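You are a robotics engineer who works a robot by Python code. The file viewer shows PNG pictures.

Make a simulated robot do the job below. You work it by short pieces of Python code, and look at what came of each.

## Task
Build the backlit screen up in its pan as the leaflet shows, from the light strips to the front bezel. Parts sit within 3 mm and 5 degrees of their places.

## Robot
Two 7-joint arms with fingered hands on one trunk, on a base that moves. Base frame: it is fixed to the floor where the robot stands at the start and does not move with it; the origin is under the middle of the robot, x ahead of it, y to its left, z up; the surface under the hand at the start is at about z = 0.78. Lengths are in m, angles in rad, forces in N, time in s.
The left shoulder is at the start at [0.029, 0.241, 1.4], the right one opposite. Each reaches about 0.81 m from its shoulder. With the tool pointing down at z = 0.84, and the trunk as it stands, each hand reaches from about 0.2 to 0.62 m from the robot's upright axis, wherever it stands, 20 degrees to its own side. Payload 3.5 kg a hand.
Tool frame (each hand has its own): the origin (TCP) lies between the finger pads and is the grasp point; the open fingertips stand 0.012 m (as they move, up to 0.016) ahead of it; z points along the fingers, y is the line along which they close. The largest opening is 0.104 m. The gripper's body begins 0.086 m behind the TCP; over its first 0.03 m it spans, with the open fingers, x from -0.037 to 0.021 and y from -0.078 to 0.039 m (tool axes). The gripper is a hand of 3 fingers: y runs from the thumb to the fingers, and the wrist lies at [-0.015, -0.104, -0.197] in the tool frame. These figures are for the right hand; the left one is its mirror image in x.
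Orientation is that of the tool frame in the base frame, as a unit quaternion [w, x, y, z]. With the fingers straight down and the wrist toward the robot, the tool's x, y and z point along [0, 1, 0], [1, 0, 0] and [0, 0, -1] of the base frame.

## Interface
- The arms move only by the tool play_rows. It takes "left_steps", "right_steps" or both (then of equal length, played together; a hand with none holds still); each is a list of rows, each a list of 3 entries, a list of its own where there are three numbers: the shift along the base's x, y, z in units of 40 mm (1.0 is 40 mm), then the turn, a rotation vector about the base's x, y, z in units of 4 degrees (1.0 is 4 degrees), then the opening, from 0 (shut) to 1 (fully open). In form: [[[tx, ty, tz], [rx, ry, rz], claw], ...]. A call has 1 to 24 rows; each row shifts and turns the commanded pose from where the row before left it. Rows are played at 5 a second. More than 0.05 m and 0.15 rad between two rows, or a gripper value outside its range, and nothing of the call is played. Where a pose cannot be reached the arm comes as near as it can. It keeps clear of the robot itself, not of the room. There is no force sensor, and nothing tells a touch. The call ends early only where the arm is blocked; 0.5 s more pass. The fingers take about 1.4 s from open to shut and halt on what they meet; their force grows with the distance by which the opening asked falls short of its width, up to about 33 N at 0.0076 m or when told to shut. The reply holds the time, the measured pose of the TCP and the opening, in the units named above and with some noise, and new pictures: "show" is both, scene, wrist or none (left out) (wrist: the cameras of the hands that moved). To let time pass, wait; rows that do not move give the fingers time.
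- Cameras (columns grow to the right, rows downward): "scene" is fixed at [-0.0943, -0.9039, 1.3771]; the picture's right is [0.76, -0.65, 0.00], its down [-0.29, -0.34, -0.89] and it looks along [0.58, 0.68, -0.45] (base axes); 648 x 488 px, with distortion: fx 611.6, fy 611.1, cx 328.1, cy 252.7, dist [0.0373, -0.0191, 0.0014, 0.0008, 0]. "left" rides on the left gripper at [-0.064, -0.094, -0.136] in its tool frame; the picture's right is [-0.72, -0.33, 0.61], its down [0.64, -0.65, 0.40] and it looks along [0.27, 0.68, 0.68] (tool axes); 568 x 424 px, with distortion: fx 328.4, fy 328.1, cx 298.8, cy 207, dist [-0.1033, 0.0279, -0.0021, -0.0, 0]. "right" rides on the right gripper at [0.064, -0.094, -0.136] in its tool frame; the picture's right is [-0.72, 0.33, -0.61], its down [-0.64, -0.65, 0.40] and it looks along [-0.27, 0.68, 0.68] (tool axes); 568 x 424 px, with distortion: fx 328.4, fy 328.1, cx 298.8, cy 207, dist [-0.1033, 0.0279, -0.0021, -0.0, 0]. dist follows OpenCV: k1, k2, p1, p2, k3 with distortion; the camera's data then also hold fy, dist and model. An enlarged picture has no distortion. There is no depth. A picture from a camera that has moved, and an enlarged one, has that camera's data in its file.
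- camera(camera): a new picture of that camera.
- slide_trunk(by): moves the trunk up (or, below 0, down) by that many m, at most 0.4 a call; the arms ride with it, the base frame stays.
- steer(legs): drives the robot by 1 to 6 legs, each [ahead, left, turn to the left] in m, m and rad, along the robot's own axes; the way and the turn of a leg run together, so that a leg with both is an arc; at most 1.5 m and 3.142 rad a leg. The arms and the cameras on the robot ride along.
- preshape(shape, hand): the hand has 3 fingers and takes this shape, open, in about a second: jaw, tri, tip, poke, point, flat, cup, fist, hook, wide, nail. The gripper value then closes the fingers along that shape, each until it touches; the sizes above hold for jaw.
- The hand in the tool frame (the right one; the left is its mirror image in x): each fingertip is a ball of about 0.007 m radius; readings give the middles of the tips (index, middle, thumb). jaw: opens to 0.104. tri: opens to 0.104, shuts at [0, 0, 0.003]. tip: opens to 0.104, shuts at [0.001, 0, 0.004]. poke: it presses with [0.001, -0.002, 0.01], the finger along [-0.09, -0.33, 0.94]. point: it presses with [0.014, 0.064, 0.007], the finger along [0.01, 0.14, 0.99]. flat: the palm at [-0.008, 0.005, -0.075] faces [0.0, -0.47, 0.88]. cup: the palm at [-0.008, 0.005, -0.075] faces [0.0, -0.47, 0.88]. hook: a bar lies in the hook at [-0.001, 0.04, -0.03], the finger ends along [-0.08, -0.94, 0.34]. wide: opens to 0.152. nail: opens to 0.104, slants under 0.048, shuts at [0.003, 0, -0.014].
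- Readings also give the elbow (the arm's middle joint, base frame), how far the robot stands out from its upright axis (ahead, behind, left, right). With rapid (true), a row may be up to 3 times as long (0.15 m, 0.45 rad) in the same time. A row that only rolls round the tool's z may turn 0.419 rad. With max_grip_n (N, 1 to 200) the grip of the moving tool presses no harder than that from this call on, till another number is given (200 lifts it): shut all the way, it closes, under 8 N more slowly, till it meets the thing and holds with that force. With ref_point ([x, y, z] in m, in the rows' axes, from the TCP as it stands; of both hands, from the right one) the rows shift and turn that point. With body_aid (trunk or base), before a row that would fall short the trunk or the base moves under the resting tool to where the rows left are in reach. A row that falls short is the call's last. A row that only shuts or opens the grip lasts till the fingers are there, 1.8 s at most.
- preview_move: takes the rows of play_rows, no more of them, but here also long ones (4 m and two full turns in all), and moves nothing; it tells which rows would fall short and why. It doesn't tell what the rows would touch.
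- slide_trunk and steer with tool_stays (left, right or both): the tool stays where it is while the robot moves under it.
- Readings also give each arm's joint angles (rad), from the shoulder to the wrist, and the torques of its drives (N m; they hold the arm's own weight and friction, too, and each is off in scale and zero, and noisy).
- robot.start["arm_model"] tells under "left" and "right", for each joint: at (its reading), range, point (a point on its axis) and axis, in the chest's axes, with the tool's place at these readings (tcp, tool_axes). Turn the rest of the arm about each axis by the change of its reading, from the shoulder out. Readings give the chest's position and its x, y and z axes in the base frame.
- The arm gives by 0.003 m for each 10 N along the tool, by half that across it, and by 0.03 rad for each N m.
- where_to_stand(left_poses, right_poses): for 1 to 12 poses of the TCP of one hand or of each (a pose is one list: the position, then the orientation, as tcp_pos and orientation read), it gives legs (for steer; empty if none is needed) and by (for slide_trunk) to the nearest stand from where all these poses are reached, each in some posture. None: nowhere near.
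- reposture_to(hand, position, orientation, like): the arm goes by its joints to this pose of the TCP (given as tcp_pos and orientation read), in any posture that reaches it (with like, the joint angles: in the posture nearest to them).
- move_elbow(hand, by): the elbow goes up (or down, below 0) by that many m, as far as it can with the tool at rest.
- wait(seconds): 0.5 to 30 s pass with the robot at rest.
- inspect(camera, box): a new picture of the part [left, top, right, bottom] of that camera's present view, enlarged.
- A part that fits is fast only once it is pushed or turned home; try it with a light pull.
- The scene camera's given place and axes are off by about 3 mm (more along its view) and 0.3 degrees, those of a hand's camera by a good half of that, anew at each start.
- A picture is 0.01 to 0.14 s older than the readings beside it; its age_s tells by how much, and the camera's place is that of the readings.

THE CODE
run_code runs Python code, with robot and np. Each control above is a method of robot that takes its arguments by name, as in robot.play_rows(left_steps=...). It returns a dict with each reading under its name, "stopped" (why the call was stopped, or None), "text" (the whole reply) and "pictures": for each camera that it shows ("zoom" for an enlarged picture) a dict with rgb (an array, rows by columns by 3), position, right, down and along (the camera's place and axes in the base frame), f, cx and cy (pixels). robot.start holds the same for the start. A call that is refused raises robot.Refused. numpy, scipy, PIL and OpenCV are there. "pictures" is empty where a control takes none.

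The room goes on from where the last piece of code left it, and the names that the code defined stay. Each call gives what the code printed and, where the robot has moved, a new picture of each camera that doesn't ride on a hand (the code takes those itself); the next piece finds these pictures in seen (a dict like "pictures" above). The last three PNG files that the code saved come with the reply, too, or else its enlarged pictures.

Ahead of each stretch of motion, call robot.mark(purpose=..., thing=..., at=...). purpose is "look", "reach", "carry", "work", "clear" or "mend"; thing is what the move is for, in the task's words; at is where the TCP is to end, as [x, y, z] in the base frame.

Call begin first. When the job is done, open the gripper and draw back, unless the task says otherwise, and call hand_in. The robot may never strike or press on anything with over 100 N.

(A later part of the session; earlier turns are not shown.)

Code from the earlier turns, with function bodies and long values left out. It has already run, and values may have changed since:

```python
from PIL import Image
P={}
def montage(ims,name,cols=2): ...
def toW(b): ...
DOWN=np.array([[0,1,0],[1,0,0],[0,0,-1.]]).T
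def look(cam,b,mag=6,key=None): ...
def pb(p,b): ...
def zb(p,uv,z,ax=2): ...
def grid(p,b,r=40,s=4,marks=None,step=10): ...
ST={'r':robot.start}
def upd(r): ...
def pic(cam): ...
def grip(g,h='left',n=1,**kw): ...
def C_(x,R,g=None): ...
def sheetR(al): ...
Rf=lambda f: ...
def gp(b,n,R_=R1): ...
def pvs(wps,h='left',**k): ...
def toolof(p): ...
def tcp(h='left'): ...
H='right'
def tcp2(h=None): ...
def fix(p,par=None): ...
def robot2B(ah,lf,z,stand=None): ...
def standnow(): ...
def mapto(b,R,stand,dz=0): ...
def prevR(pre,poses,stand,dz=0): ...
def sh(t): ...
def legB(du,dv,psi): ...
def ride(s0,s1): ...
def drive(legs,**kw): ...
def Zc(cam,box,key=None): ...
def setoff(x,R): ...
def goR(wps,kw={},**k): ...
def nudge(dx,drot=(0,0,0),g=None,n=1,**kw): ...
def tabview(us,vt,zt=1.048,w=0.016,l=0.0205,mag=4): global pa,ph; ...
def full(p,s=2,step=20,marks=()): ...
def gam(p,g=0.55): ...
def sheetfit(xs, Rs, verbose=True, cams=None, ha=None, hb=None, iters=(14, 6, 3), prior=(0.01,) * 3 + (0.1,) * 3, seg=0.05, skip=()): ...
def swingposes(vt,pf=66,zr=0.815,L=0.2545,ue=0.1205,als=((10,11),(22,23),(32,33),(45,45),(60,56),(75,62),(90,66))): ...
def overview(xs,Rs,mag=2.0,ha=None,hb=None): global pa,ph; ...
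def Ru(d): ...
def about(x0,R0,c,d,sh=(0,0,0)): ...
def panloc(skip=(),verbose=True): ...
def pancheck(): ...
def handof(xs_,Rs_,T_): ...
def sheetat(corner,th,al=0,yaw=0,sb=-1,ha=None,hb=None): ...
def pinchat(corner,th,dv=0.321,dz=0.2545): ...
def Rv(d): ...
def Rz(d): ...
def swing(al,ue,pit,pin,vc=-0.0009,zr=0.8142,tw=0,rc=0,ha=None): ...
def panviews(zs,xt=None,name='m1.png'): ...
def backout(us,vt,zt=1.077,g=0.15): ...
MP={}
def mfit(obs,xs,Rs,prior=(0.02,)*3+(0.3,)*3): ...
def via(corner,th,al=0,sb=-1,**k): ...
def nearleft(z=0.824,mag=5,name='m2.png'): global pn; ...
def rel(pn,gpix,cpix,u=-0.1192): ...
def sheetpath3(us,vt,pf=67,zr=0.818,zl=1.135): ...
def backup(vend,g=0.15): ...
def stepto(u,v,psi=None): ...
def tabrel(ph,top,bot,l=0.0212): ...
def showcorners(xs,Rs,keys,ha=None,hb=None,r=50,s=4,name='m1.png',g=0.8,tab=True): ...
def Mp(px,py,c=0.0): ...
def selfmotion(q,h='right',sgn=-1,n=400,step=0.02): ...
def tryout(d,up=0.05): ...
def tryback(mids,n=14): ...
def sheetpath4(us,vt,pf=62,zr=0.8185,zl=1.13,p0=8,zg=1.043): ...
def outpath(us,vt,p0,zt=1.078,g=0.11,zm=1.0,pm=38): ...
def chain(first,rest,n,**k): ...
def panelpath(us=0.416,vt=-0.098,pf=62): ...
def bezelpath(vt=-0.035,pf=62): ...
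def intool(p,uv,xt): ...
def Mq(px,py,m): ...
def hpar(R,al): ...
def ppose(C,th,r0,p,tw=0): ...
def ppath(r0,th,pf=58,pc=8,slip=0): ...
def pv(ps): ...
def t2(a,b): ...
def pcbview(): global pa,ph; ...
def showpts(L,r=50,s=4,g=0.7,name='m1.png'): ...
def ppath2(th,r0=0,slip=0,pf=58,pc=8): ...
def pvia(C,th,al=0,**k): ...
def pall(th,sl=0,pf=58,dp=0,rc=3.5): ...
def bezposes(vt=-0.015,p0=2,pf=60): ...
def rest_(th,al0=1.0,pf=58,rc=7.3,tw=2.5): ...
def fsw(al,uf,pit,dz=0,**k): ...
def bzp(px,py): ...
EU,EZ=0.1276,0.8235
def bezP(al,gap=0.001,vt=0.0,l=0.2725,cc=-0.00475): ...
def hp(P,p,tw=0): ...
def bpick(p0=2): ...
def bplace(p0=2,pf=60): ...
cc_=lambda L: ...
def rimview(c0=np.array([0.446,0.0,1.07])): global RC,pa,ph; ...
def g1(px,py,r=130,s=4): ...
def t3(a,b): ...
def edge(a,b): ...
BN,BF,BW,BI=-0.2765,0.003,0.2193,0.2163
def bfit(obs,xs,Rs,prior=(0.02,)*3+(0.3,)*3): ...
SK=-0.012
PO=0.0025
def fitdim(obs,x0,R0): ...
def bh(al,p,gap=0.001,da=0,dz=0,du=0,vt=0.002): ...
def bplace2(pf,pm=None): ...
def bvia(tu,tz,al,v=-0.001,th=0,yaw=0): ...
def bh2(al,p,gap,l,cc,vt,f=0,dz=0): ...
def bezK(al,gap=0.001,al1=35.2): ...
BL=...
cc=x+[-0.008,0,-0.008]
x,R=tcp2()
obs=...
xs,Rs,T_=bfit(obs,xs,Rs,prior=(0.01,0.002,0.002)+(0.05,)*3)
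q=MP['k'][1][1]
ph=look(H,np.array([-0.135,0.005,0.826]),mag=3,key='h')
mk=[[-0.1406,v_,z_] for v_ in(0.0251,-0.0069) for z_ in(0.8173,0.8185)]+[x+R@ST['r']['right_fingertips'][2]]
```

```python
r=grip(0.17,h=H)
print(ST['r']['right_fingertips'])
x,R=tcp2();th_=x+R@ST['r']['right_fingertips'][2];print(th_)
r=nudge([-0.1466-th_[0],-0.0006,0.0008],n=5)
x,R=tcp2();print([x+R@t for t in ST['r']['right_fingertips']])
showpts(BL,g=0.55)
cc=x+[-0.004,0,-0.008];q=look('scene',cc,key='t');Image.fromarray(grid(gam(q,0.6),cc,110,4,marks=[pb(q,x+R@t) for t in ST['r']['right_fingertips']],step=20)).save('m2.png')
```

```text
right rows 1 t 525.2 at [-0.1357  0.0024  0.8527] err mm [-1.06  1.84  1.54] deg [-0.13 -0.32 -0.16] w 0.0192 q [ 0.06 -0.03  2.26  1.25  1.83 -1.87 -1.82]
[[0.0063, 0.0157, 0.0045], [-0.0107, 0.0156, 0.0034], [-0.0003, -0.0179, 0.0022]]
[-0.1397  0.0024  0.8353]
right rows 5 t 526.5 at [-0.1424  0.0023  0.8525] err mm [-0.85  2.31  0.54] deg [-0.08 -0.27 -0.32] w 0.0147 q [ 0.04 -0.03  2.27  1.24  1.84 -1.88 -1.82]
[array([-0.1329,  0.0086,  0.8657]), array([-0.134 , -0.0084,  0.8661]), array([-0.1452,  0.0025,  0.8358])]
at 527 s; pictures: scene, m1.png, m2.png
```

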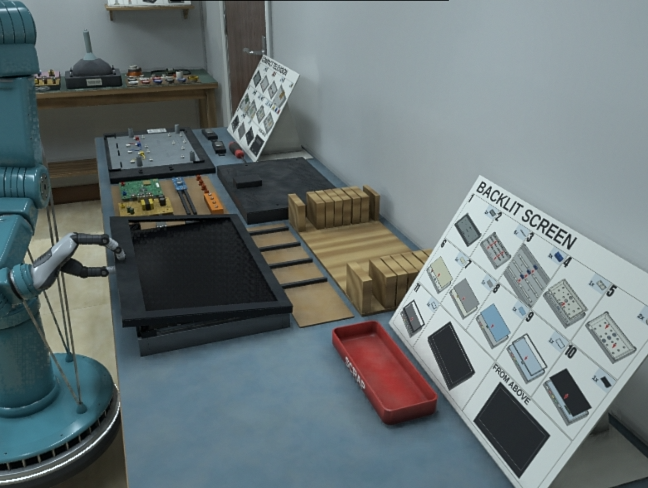

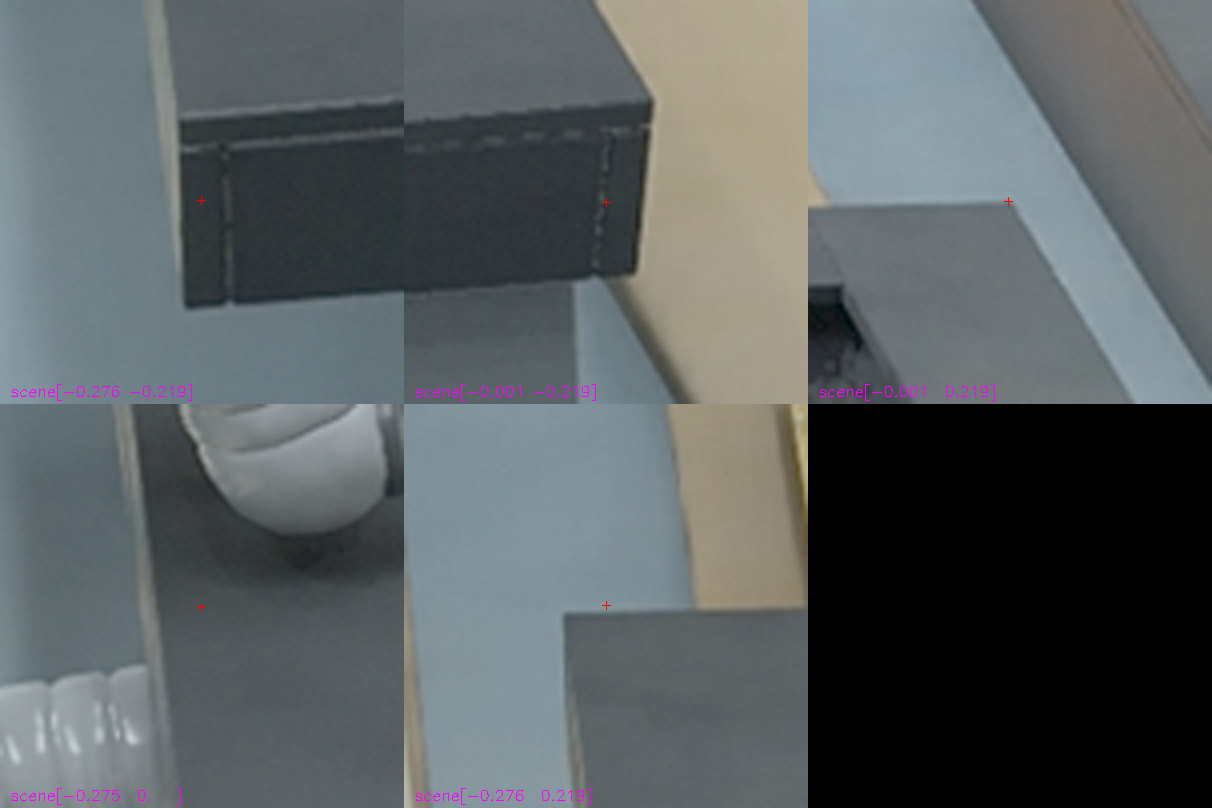

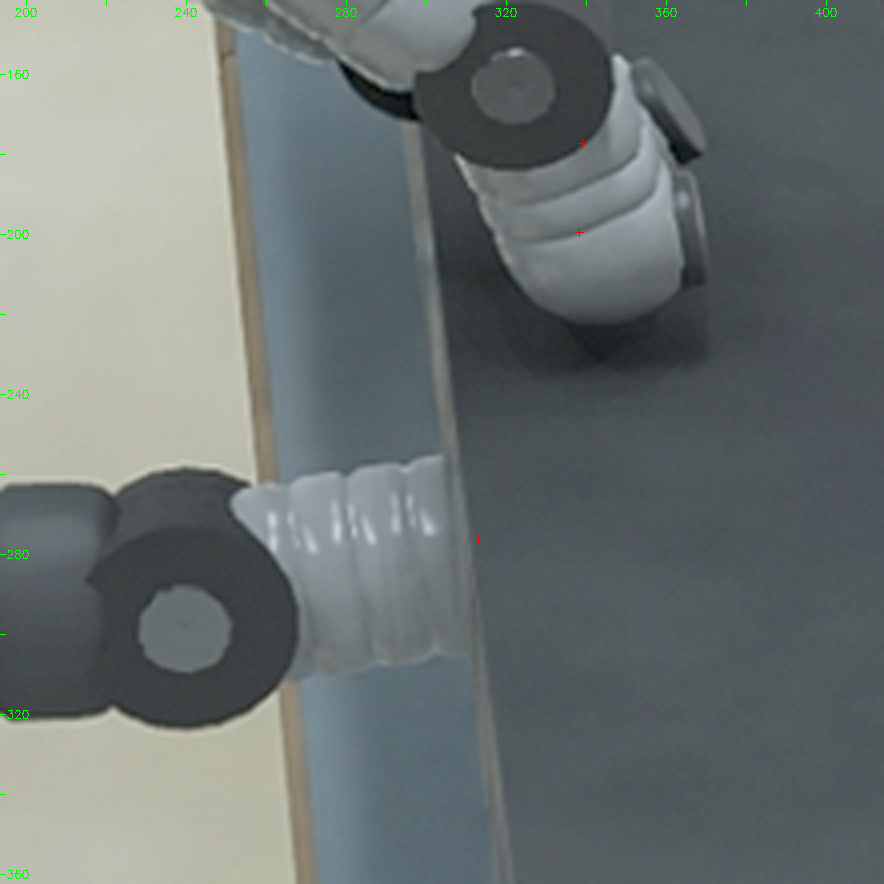

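```python
obs=[Mq(185,309,[BN,-BW,SK]),Mq(179,118,[BN,-BW,PO]),Mq(636,274,[BF,-BW,SK]),Mq(655,100,[BF,-BW,PO]),Mq(1014,202,[BF,BW,PO]),Mq(563,614,[BN,BW,PO])]
xs,Rs,T_=bfit(obs,xs,Rs,prior=(0.01,0.002,0.002)+(0.05,)*3)
for b_ in(-0.205,0.205):
    E_=np.array([EU,b_-0.001,EZ]);print('E in bezel mm',((E_-xs)@Rs*1000).round(1))
q=MP['k'][1][1];print('pan corner',zb(q,Mp(577,340)[1],-0.21596,ax=1))
q=P['t'];uv=np.round(pb(q,cc))+(np.array([185,627])+0.5)/4-0.5-110;print('IP disc',zb(q,uv,0.0025-0.0075,ax=1))
q=P['a'];p0_=P['bzall']
# green tab tip seen earlier from the scene camera
print(zb(pic('scene'),np.array([0,0.]),0.8185)*0)
ph=look(H,np.array([-0.135,0.005,0.826]),mag=3,key='h')
mk=[[-0.1406,v_,z_] for v_ in(0.0251,-0.0069) for z_ in(0.8173,0.8185)]+[x+R@ST['r']['right_fingertips'][2]]
Image.fromarray(full(gam(ph,0.6),marks=[pb(ph,np.array(m)) for m in mk])).save('m3.png')
```

```text
fit res mm [0.05 0.03 0.07 0.05 0.12 0.12]
sheet [ 0.1293 -0.0026  0.8239] (np.float64(83.35), array([-0.07,  0.  ,  0.01])) pinch in sheet mm [-270.2    4.9   -3.7] turn in hand [  0.29 -14.5   -0.12]
far right tip [ 0.1279 -0.2189  0.8122]
far left tip [0.1279 0.2137 0.8117]
near right [-0.1467 -0.2219  0.8442]
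near left [-0.1468  0.2167  0.8437]
tips in bezel mm [[-265.3, 11.2, 11.3], [-266.4, -5.8, 11.5], [-274.1, 5.2, -19.9]]
E in bezel mm [  -1.6 -203.4   -0.8]
E in bezel mm [ -1.6 206.6  -0.3]
pan corner [ 0.128  -0.216   0.8033]
IP disc [-0.1675 -0.005   0.8359]
[-0.  0.  0.]
at 527 s; pictures: m3.png
```

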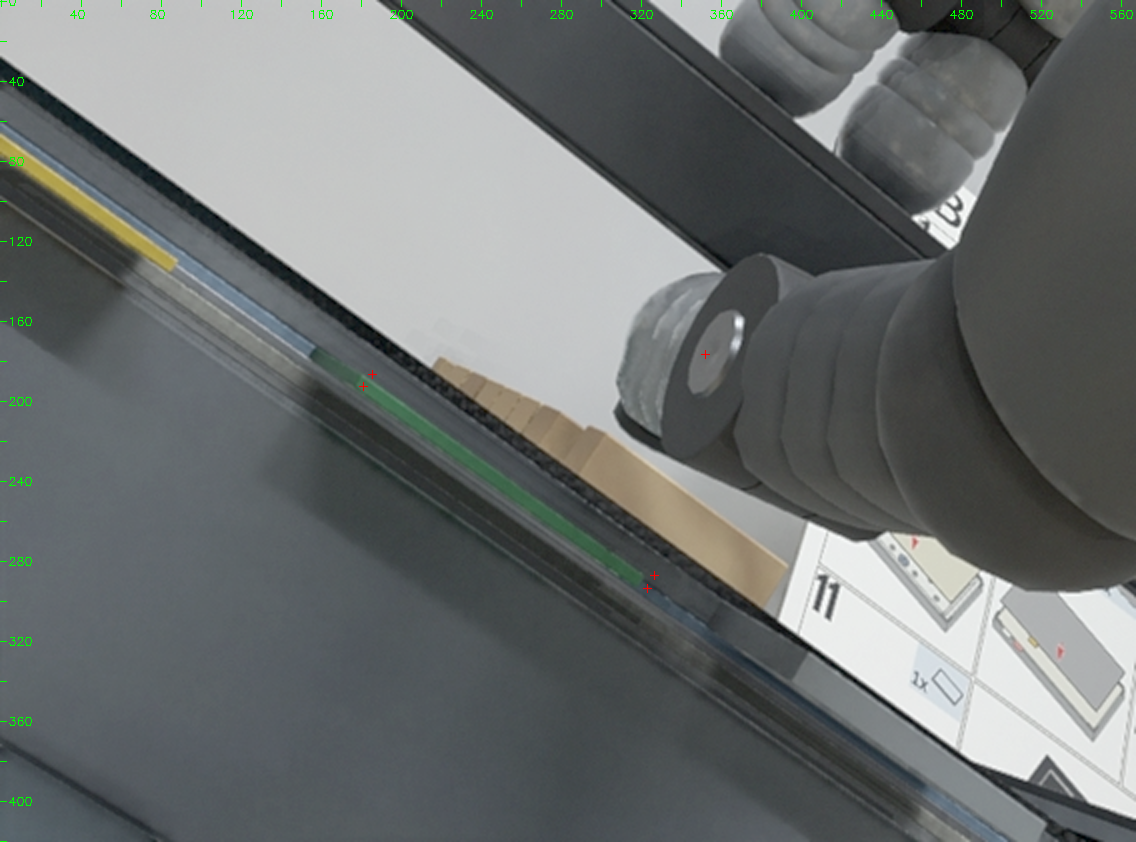

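```python
x,R=tcp2();setoff(x,R)
w=[C_(x+[-0.0044,0.0005,-0.004],R),C_(x+[-0.0052,0.0008,-0.018],R)]
r=goR(w,n=9,rnd=0.002,ease=2.5)
x,R=tcp2();print([x+R@t for t in ST['r']['right_fingertips']])
Rs=sheetR(87.1);k=bezK(87.1,0.0003);xs=np.array([k[0],-0.002,k[1]])
showpts(BL,g=0.55)
ph=look(H,np.array([-0.14,0.005,0.82]),mag=3,key='h');Image.fromarray(full(gam(ph,0.6))).save('m3.png')
ph=pic(H);Image.fromarray(full(gam(ph,0.6))).save('m2.png')
```

```text
right rows 9 t 528.7 at [-0.1492  0.0023  0.8351] err mm [-2.47  1.52  1.11] deg [-0.12 -0.31 -0.15] w 0.0175 q [-0.02 -0.03  2.21  1.13  1.88 -1.86 -1.91]
[array([-0.1388,  0.0079,  0.8486]), array([-0.1399, -0.0091,  0.849 ]), array([-0.1521,  0.0014,  0.8185])]
at 529 s; pictures: scene, m1.png, m3.png, m2.png
```

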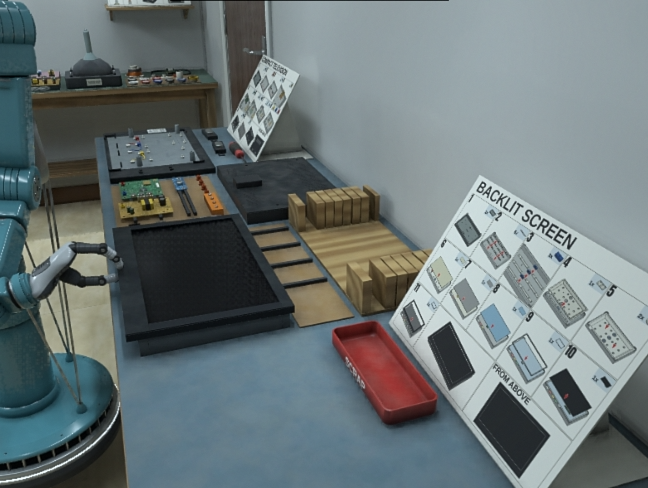

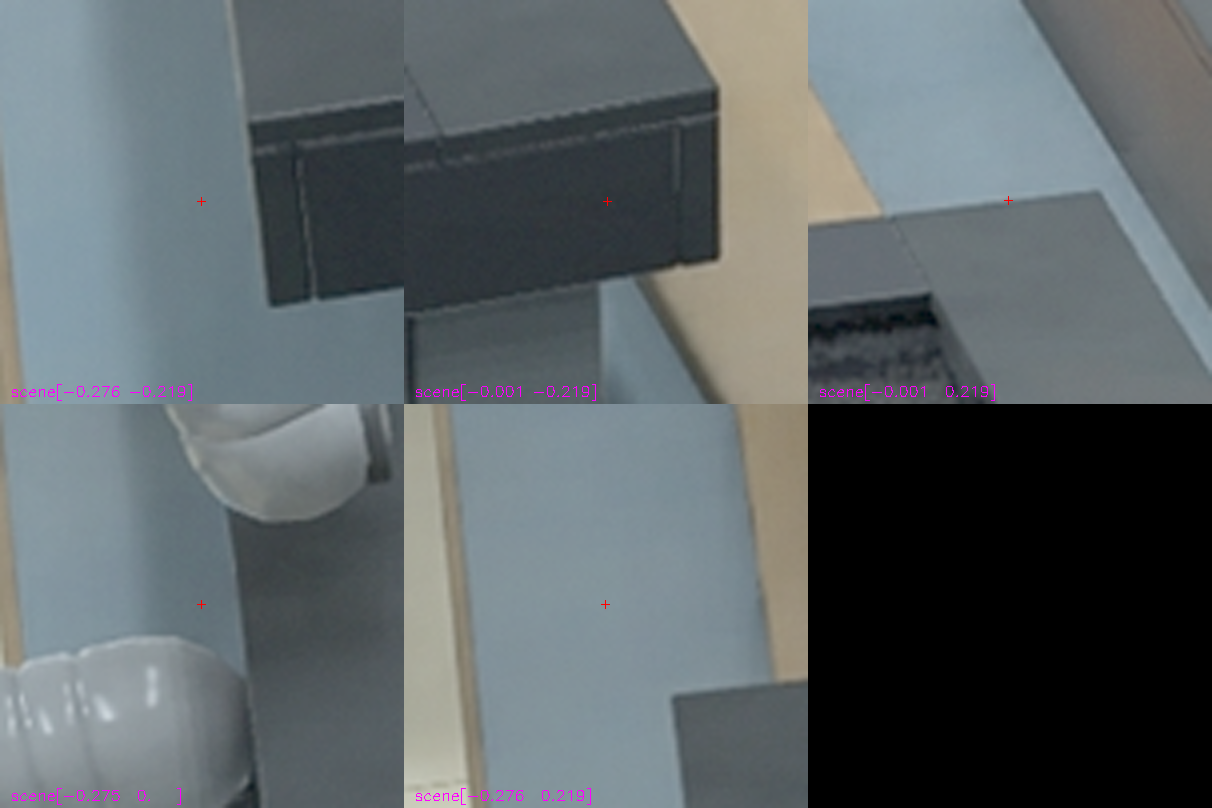

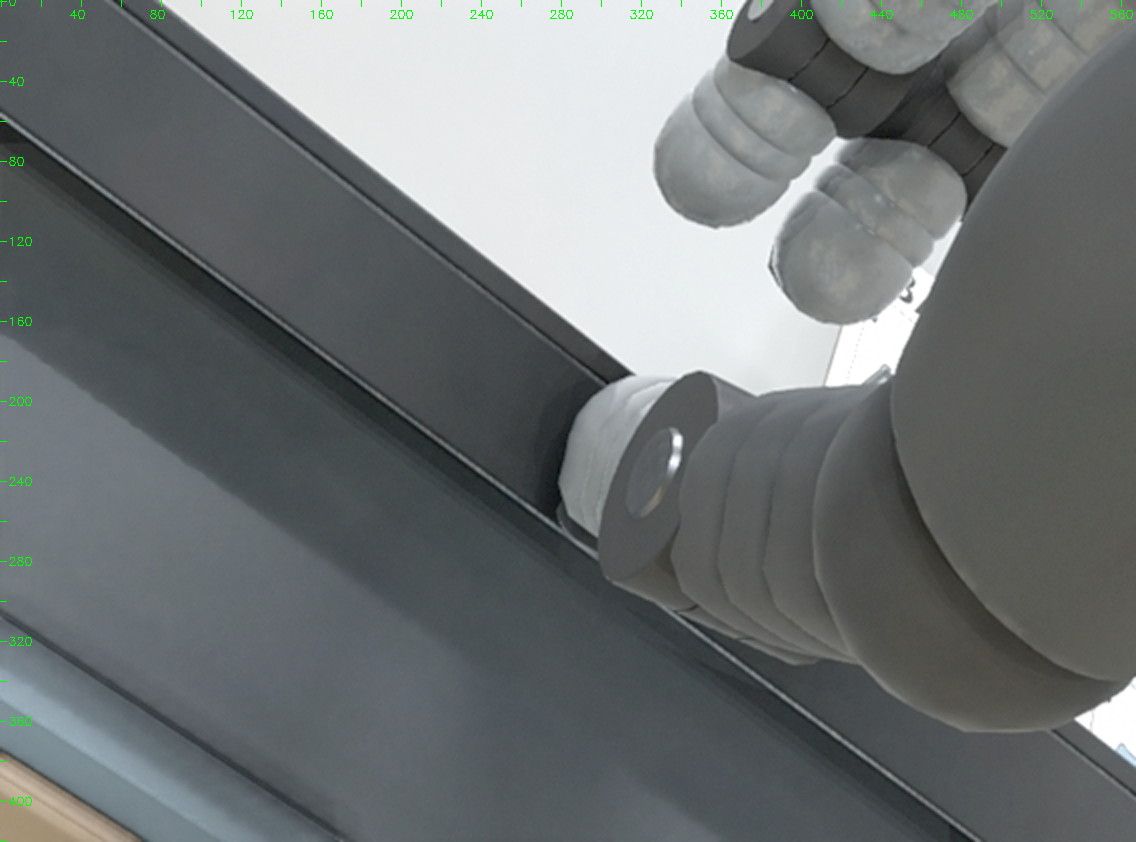

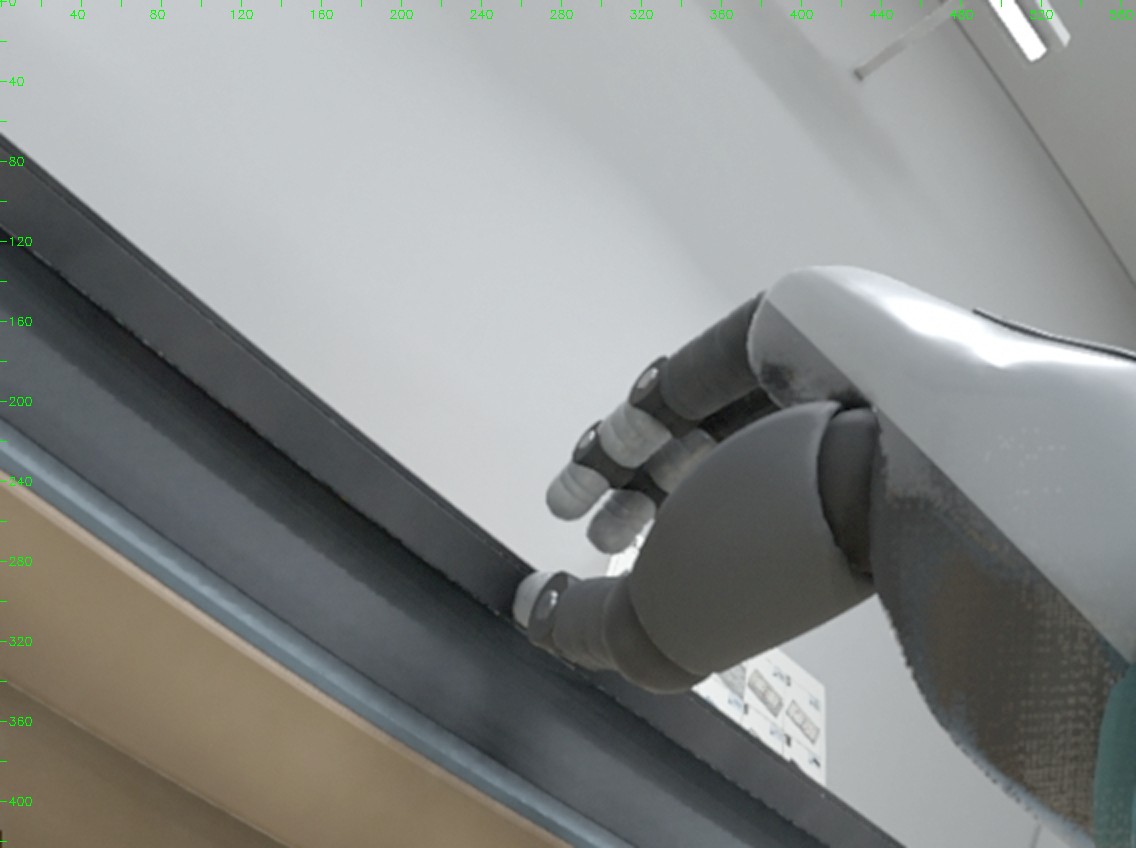

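```python
obs=[Mq(271,307,[BN,-BW,SK]),Mq(248,123,[BN,-BW,PO]),Mq(720,259,[BF,-BW,SK]),Mq(718,85,[BF,-BW,PO]),Mq(1099,190,[BF,BW,PO]),Mq(671,696,[BN,BW,PO])]
Rs=sheetR(90);xs=np.array([0.132,-0.002,0.8235])
xs,Rs,T_=bfit(obs,xs,Rs,prior=(0.01,0.002,0.002)+(0.05,)*3)
q=MP['k'][1][1];print('pan corner',zb(q,Mp(601,340)[1],-0.21596,ax=1))
for o in (obs[1],obs[3],obs[4],obs[5]):print(zb(o[0],o[1],0.826))
ims=[]
for i,m in enumerate(([-0.135,-0.217,0.812],[0.125,-0.217,0.812],[0.0,-0.217,0.812],[-0.105,0.2,0.824],[0.108,0.2,0.824],[-0.146,0,0.82])):
    m=np.array(m);q=look('scene',m,key=('f',i));ims.append(grid(gam(q,0.5),m,70,3,marks=[],step=20))
montage(ims,'m1.png',cols=3)
print(ST['r']['right_joint torques'],ST['r']['right_fingertips'])
```

```text
fit res mm [1.3  1.15 1.27 1.21 2.25 2.24]
sheet [ 0.1326 -0.004   0.8239] (np.float64(88.19), array([-0.52,  0.  , -0.17])) pinch in sheet mm [-278.2    4.6    1.7] turn in hand [ -0.13 -19.29   0.19]
far right tip [ 0.1315 -0.2204  0.8139]
far left tip [0.1328 0.2122 0.8099]
near right [-0.1448 -0.2225  0.8227]
near left [-0.1435  0.2161  0.8187]
tips in bezel mm [[-272.1, 10.9, 16.2], [-273.1, -6.1, 16.4], [-284.4, 4.6, -14.4]]
pan corner [ 0.1279 -0.216   0.8025]
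[-0.1446 -0.2022  0.826 ]
[ 0.1355 -0.2219  0.826 ]
[0.1364 0.2171 0.826 ]
[-0.1434  0.2276  0.826 ]
[-3.99, 3.96, 0.24, 4.49, 1.01, -0.35, 0.01] [[0.0063, 0.0157, 0.0045], [-0.0107, 0.0156, 0.0034], [-0.0001, -0.0172, 0.0029]]
at 529 s; pictures: m1.png
```

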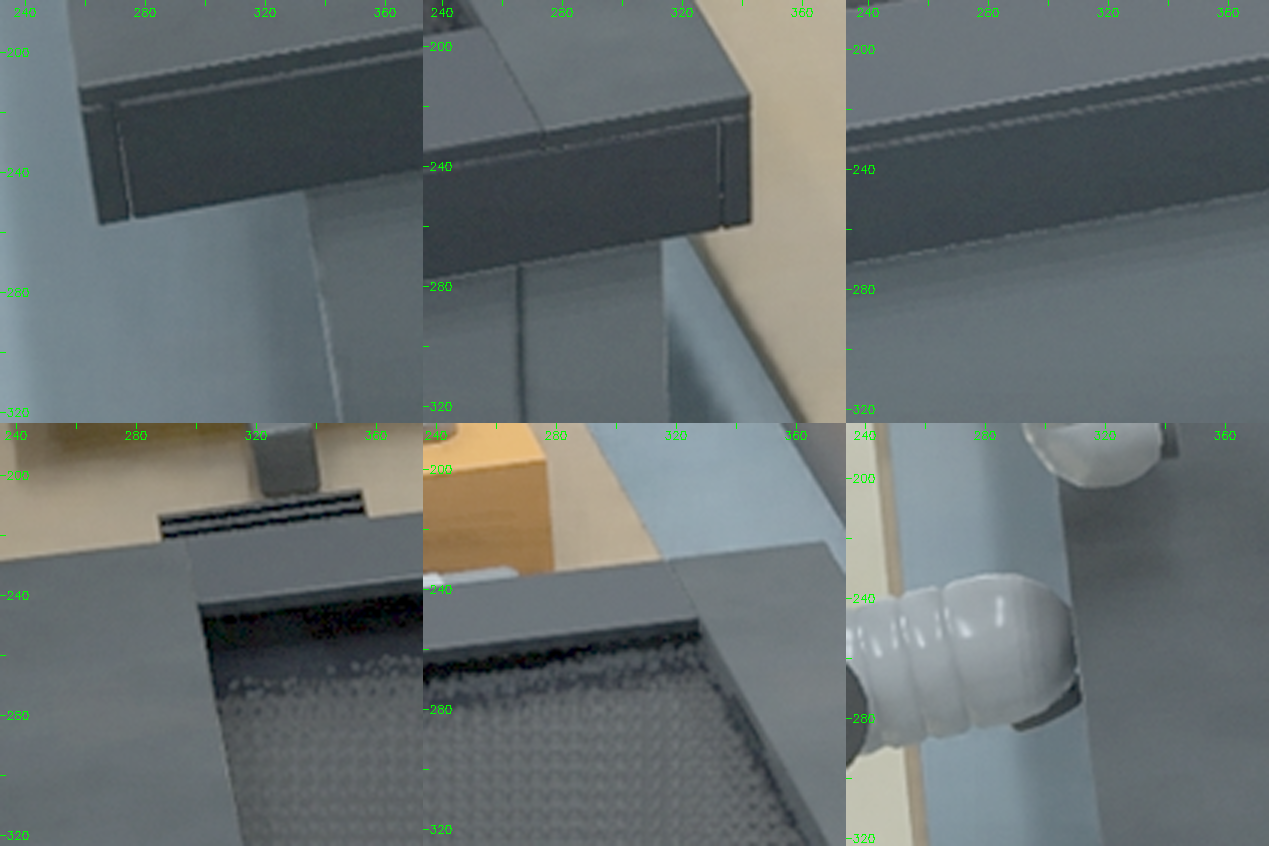

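```python
r=upd(robot.wait(seconds=0.8))
x,R=tcp2();print([x+R@t for t in ST['r']['right_fingertips']])
Rs=sheetR(89);xs=np.array([0.1326,-0.002,0.8235])
showpts(BL,g=0.55)
ph=look(H,np.array([-0.14,0.005,0.82]),mag=3,key='h');Image.fromarray(full(gam(ph,0.6))).save('m3.png')
```

```text
[array([-0.1399,  0.007 ,  0.8497]), array([-0.141 , -0.01  ,  0.8501]), array([-0.1514,  0.0002,  0.82  ])]
at 530 s; pictures: scene, m1.png, m3.png
```

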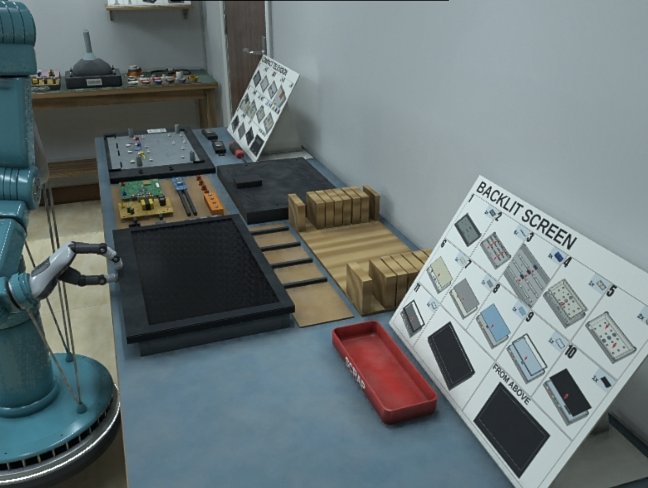

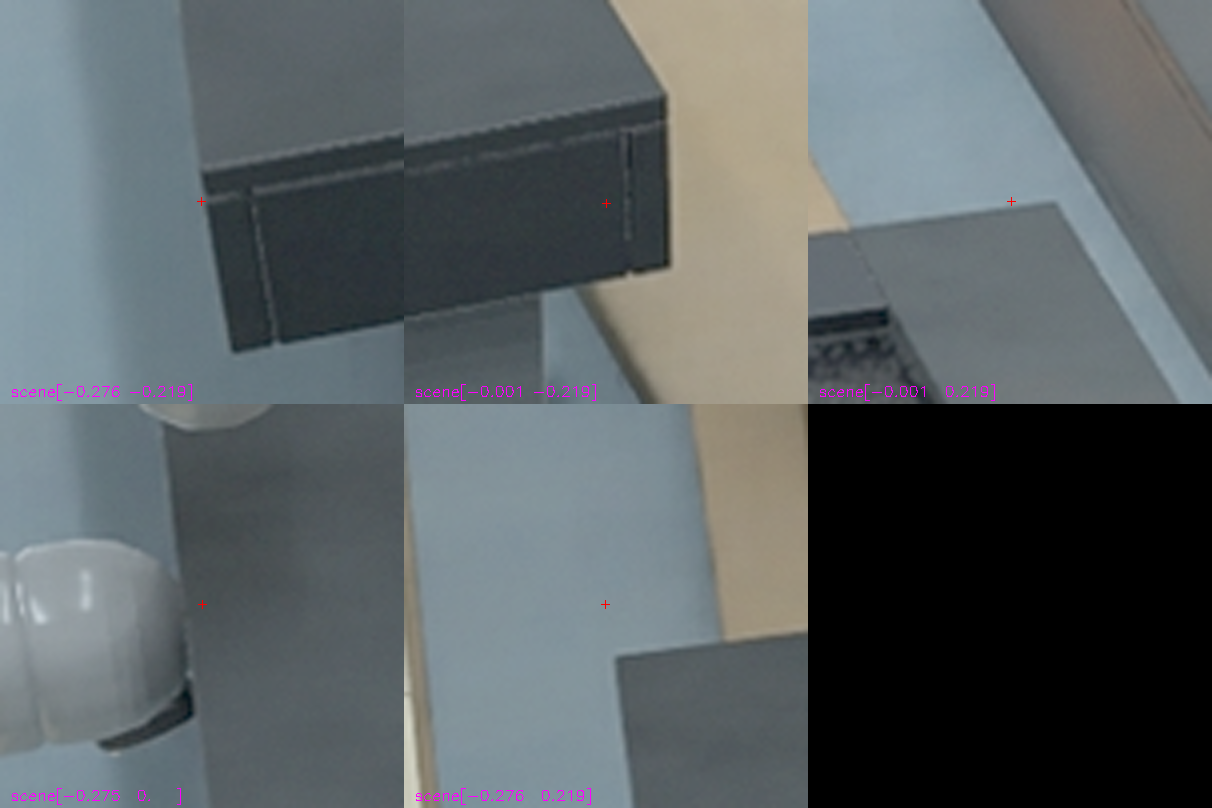

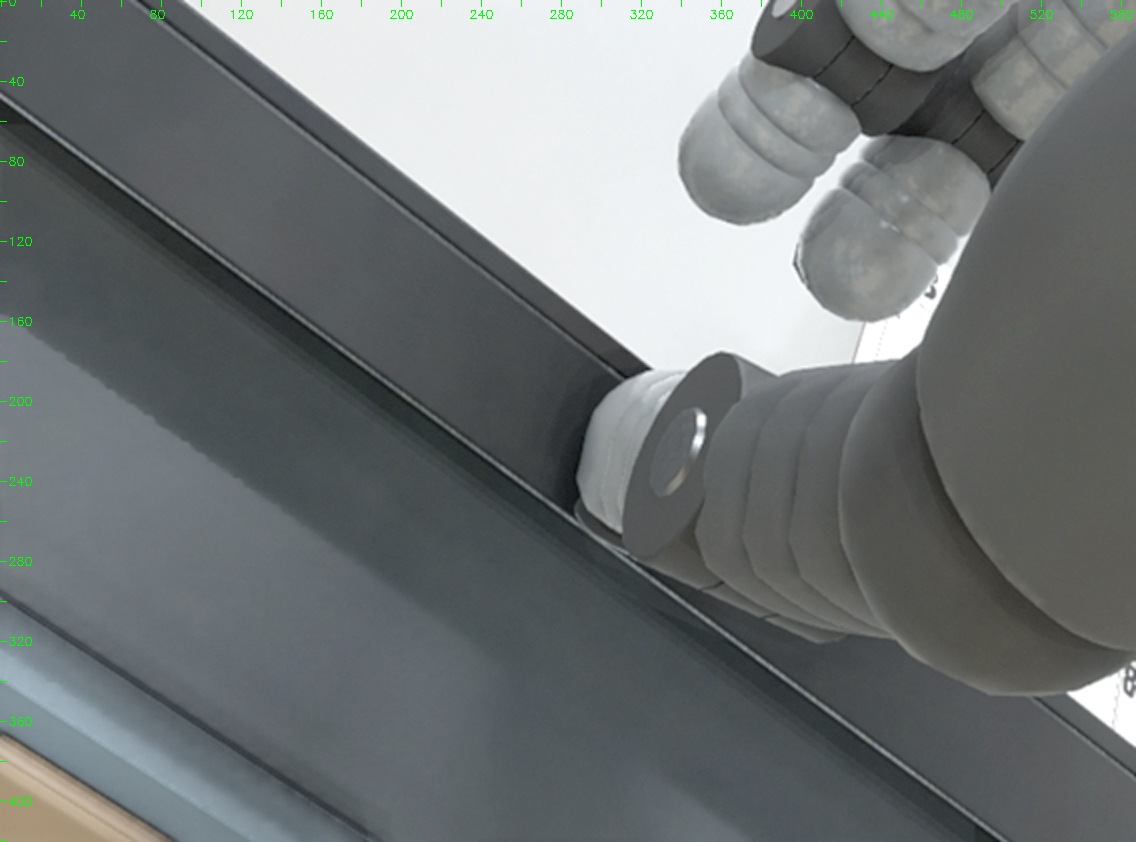

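```python
obs=[Mq(233,353,[BN,-BW,SK]),Mq(201,170,[BN,-BW,PO]),Mq(671,267,[BF,-BW,SK]),Mq(666,93,[BF,-BW,PO]),Mq(1057,202,[BF,BW,PO]),Mq(615,657,[BN,BW,PO])]
xs,Rs,T_=bfit(obs,xs,Rs,prior=(0.01,0.002,0.002)+(0.05,)*3)
q=MP['k'][1][1];print('pan corner',zb(q,Mp(543,340)[1],-0.21596,ax=1))
for o in (obs[1],obs[3],obs[4],obs[5]):print(zb(o[0],o[1],0.826))
ims=[]
FP=([-0.135,-0.217,0.80],[0.125,-0.217,0.80],[0.0,-0.217,0.812],[-0.105,0.2,0.824],[0.108,0.2,0.824],[0.11,-0.19,0.824])
for i,m in enumerate(FP):
    m=np.array(m);q=look('scene',m,key=('f',i));ims.append(grid(gam(q,0.5),m,70,3,marks=[],step=20))
montage(ims,'m1.png',cols=3)
```

```text
fit res mm [0.09 0.04 0.04 0.14 0.12 0.11]
sheet [ 0.1328 -0.0032  0.8237] (np.float64(89.97), array([-0.07, -0.  ,  0.01])) pinch in sheet mm [-279.3    4.    11.6] turn in hand [  0.31 -21.14  -0.22]
far right tip [ 0.1328 -0.2196  0.812 ]
far left tip [0.1327 0.213  0.8115]
near right [-0.1437 -0.2226  0.8121]
near left [-0.1438  0.216   0.8116]
tips in bezel mm [[-272.7, 10.3, 25.9], [-273.8, -6.7, 26.3], [-284.2, 3.5, -3.8]]
pan corner [ 0.128  -0.216   0.8035]
[-0.1437 -0.2216  0.826 ]
[ 0.1361 -0.2215  0.826 ]
[0.1357 0.2157 0.826 ]
[-0.1438  0.2165  0.826 ]
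at 530 s; pictures: m1.png
```

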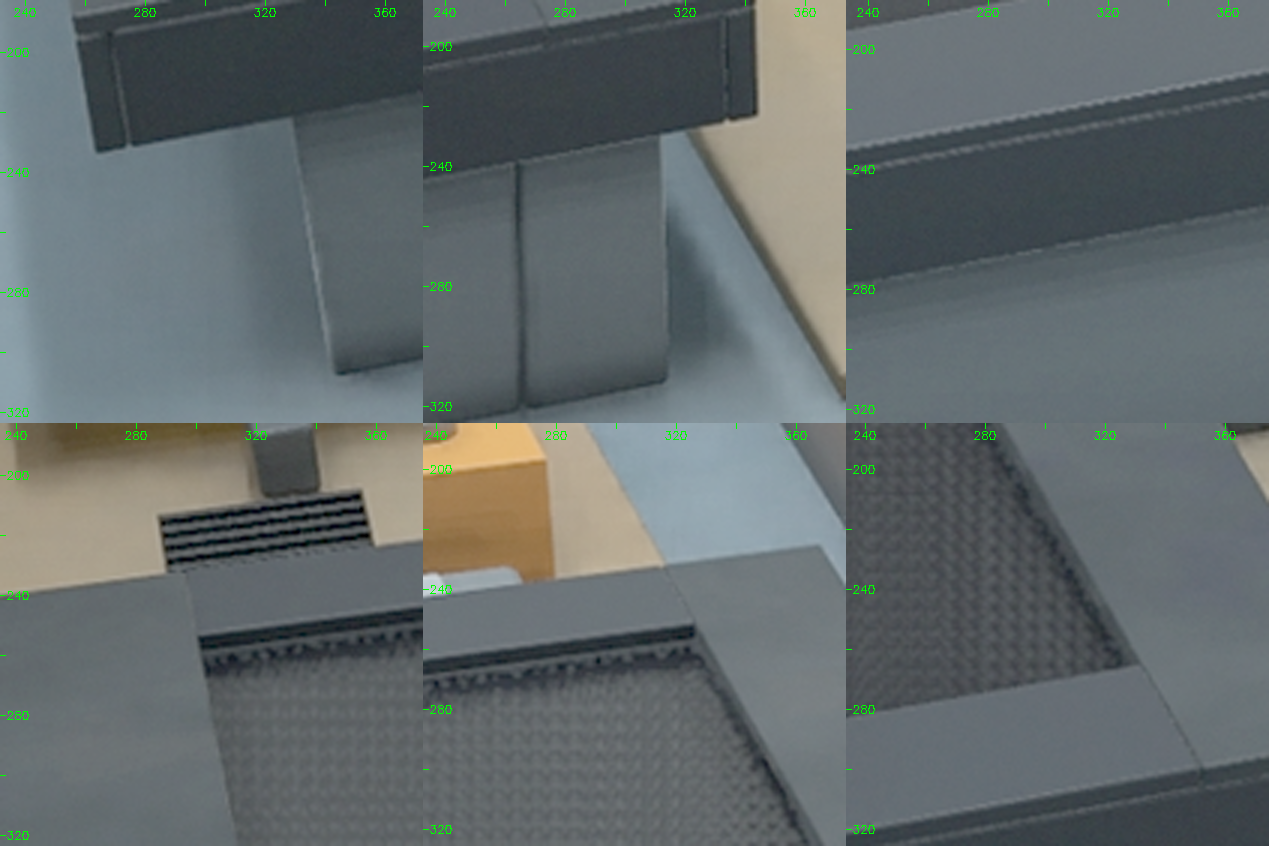

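```python
def fp(px,py):
    i=int(py//423)*3+int(px//423);p=P[('f',i)];return p,np.round(pb(p,np.array(FP[i])))+(np.array([px%423,py%423])+0.5)/3-0.5-70
n_=zb(*fp(337,374),0.779);f_=zb(*fp(668,380),0.779);print('pan bottom corners',n_,f_,(n_+f_)/2)
wn=zb(*fp(198,636),0.826);wf=zb(*fp(694,623),0.826);wr=zb(*fp(1139,664),0.826);print('window',wn,wf,wr,'centre u',(wn[0]+wf[0])/2,'v',(wf[1]+wr[1])/2)
```

```text
pan bottom corners [-0.1266 -0.2153  0.779 ] [ 0.1281 -0.2156  0.779 ] [ 0.0008 -0.2155  0.779 ]
window [-0.1068  0.1957  0.826 ] [0.1148 0.1961 0.826 ] [ 0.1151 -0.2014  0.826 ] centre u 0.003986253645020872 v -0.002659781490817581
at 530 s; pictures: none, as the robot has not moved
```

```python
x,R=tcp2();setoff(x,R);Rg=Rv(-69)@DOWN
robot.mark(purpose='mend',thing='front bezel',at=list(toW([-0.1424,0.0,0.8205])))
w=[C_([x[0]-0.0015,0.0,0.828],Rg,0.2),C_([x[0]-0.001,-0.001,0.8205],Rg,0.2),C_([-0.1392,-0.0015,0.8205],Rg,0.2)]
print(pvs(w,h=H,v=0.005,rnd=0.003))
r=goR(w,v=0.005,rnd=0.003,ease=2)
x,R=tcp2();print(x,[x+R@t for t in ST['r']['right_fingertips']])
cc=x+[-0.004,0,-0.006];q=look('scene',cc,key='t');Image.fromarray(grid(gam(q,0.6),cc,110,4,marks=[pb(q,x+R@t) for t in ST['r']['right_fingertips']],step=20)).save('m2.png')
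ph=look(H,np.array([-0.14,0.0,0.815]),mag=3,key='h');Image.fromarray(full(gam(ph,0.6))).save('m3.png')
```

```text
(8, 'every row is in reach')
right rows 8 t 531.7 at [-0.1376  0.0018  0.8192] err mm [-1.48  3.22  1.49] deg [ 0.03 -0.27  0.17] w 0.0194 q [-0.09 -0.03  2.06  1.02  1.97 -1.79 -2.01]
[-0.1381  0.0012  0.8194] [array([-0.1285,  0.0076,  0.8334]), array([-0.128 , -0.0099,  0.8339]), array([-0.1425,  0.0007,  0.8004])]
at 532 s; pictures: scene, m2.png, m3.png
```

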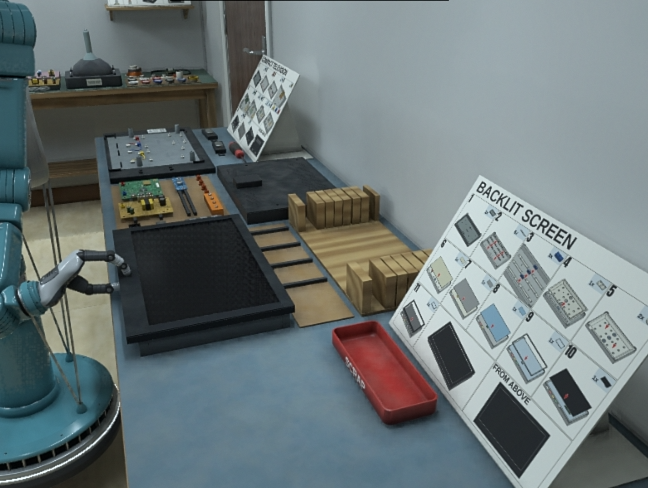

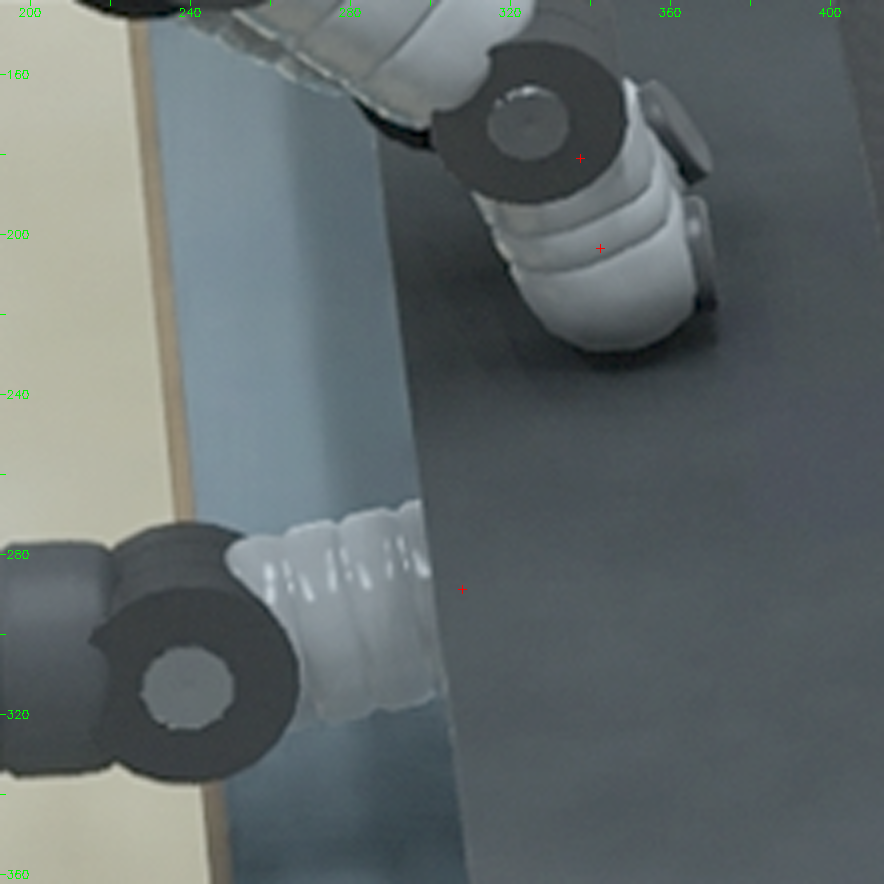

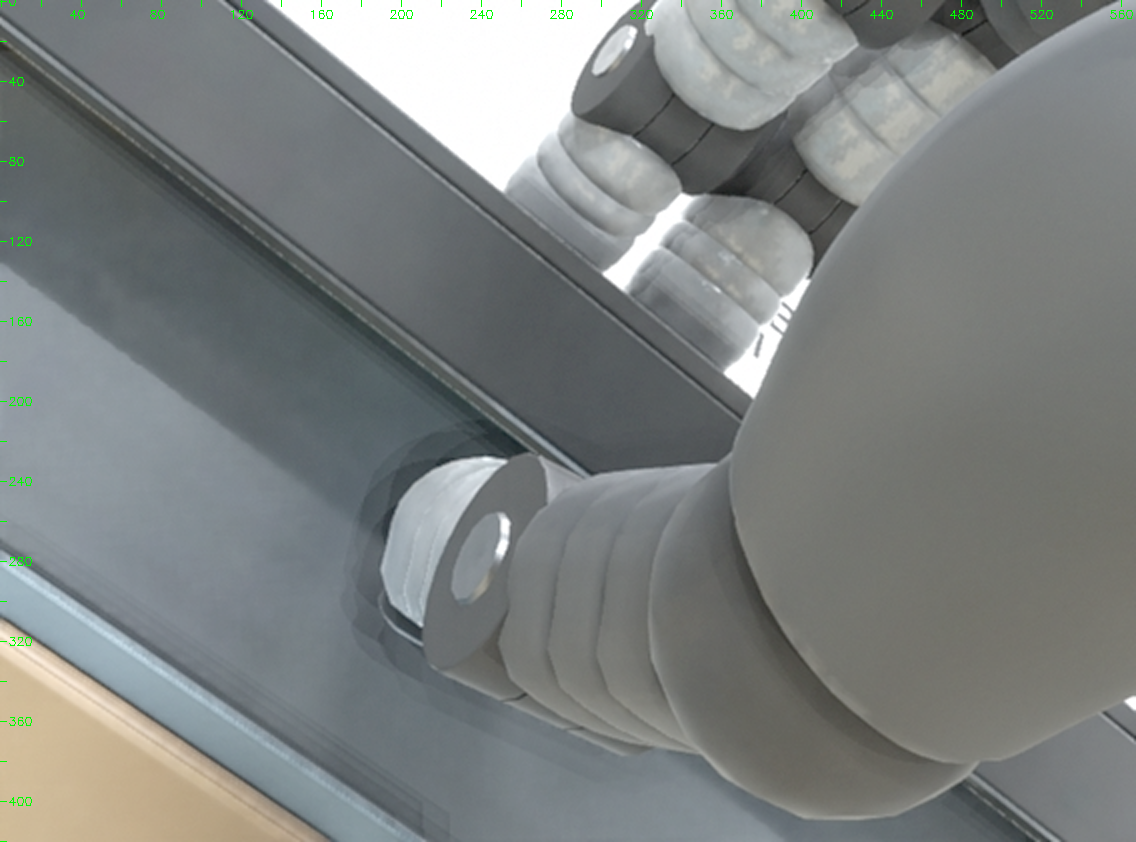

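```python
r=nudge([0,0,0.0013],n=1)
r=grip(0.0,h=H,max_grip_n=8)
x,R=tcp2();print(x,[x+R@t for t in ST['r']['right_fingertips']])
def bcheck():
    global BO
    BO=[[BN,-BW,PO],[BF,-BW,PO],[BF,BW,PO],[BN,BW,PO]]
    showpts([('scene',m) for m in BO],g=0.55)
xs=np.array([0.1296,-0.001,0.8235]);Rs=sheetR(90);bcheck()
```

```text
right rows 1 t 532.1 at [-0.1378  0.0012  0.8219] err mm [-1.68  2.66  2.87] deg [ 0.04 -0.23  0.07] w 0.0194 q [-0.08 -0.03  2.06  1.03  1.97 -1.79 -2.  ]
right rows 1 t 533.2 at [-0.1374  0.0008  0.8203] err mm [-1.21  2.25  1.27] deg [ 0.11 -0.33  0.05] w 0.0154 q [-0.08 -0.03  2.06  1.03  1.97 -1.79 -2.  ]
[-0.1376  0.0009  0.8201] [array([-0.1292,  0.0064,  0.8309]), array([-0.1303, -0.0094,  0.8307]), array([-0.1405,  0.001 ,  0.8056])]
at 533 s; pictures: scene, m1.png
```

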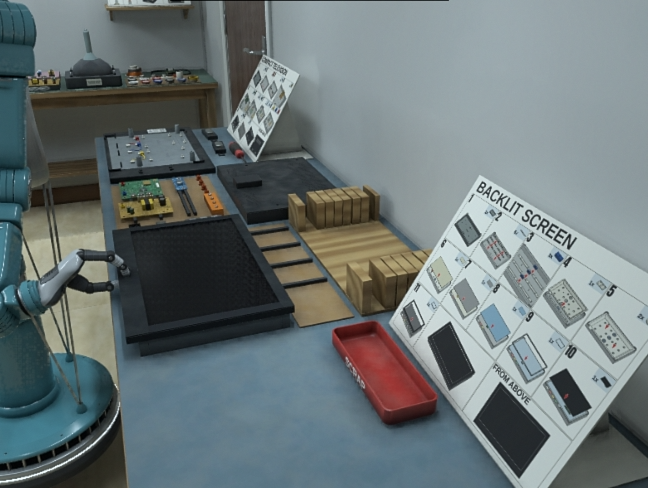

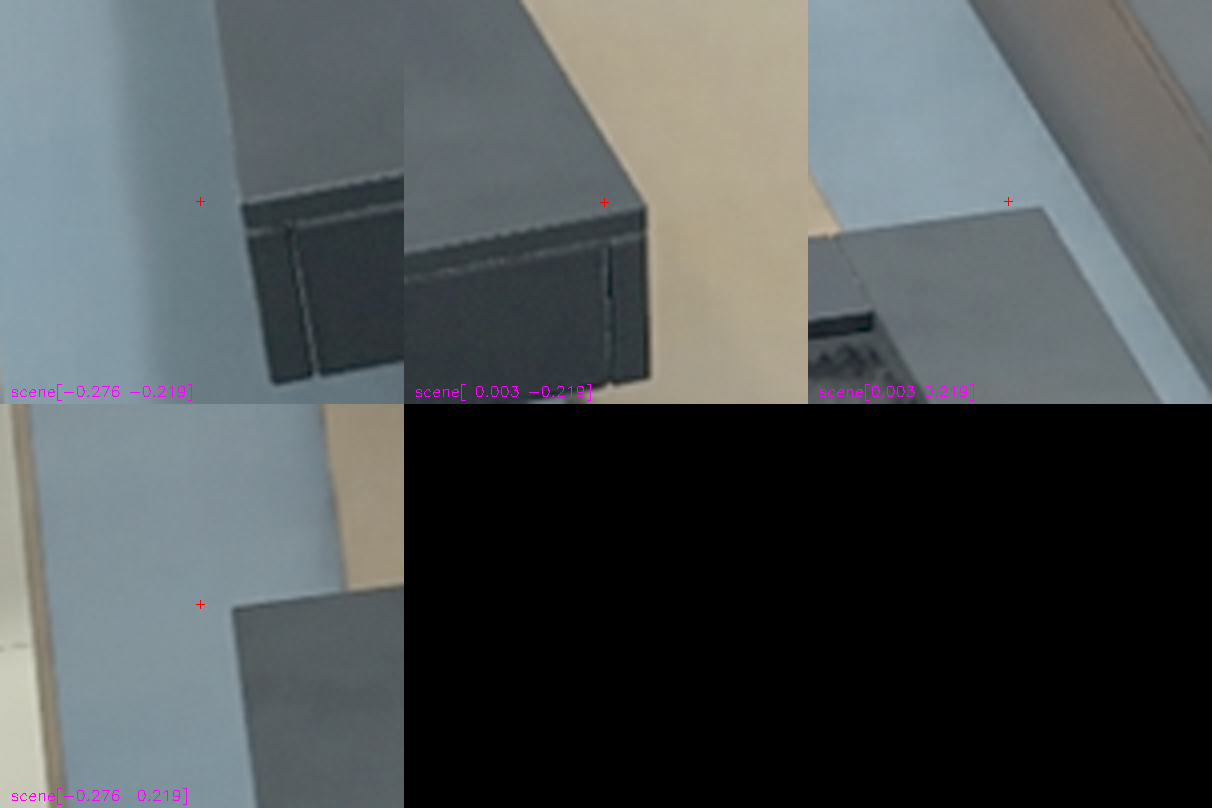

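```python
def bmeas(pts):
    Q=np.array([zb(*Mp(*p_)[:2],0.826) for p_ in pts]);N=np.array([np.array([0.1296,-0.001,0.8235])+sheetR(90)@m for m in BO])
    print('offsets mm',((Q-N)[:,:2]*1000).round(1).tolist(),'mean',((Q-N)[:,:2].mean(0)*1000).round(1))
bmeas([(240,205),(646,205),(1043,207),(232,609)])
r=nudge([-0.0038,0.0014,0.0002],drot=(0,0,0.6),n=4)
x,R=tcp2();print(x);bcheck()
```

```text
offsets mm [[2.4, -1.3], [2.7, -1.3], [2.7, -2.4], [2.6, -2.0]] mean [ 2.6 -1.8]
right rows 4 t 534.1 at [-0.1412  0.0012  0.8225] err mm [-1.24  1.27  3.28] deg [ 0.05 -0.45  0.02] w 0.0149 q [-0.09 -0.03  2.06  1.02  1.98 -1.8  -2.  ]
[-0.1408  0.0009  0.8223]
at 534 s; pictures: scene, m1.png
```

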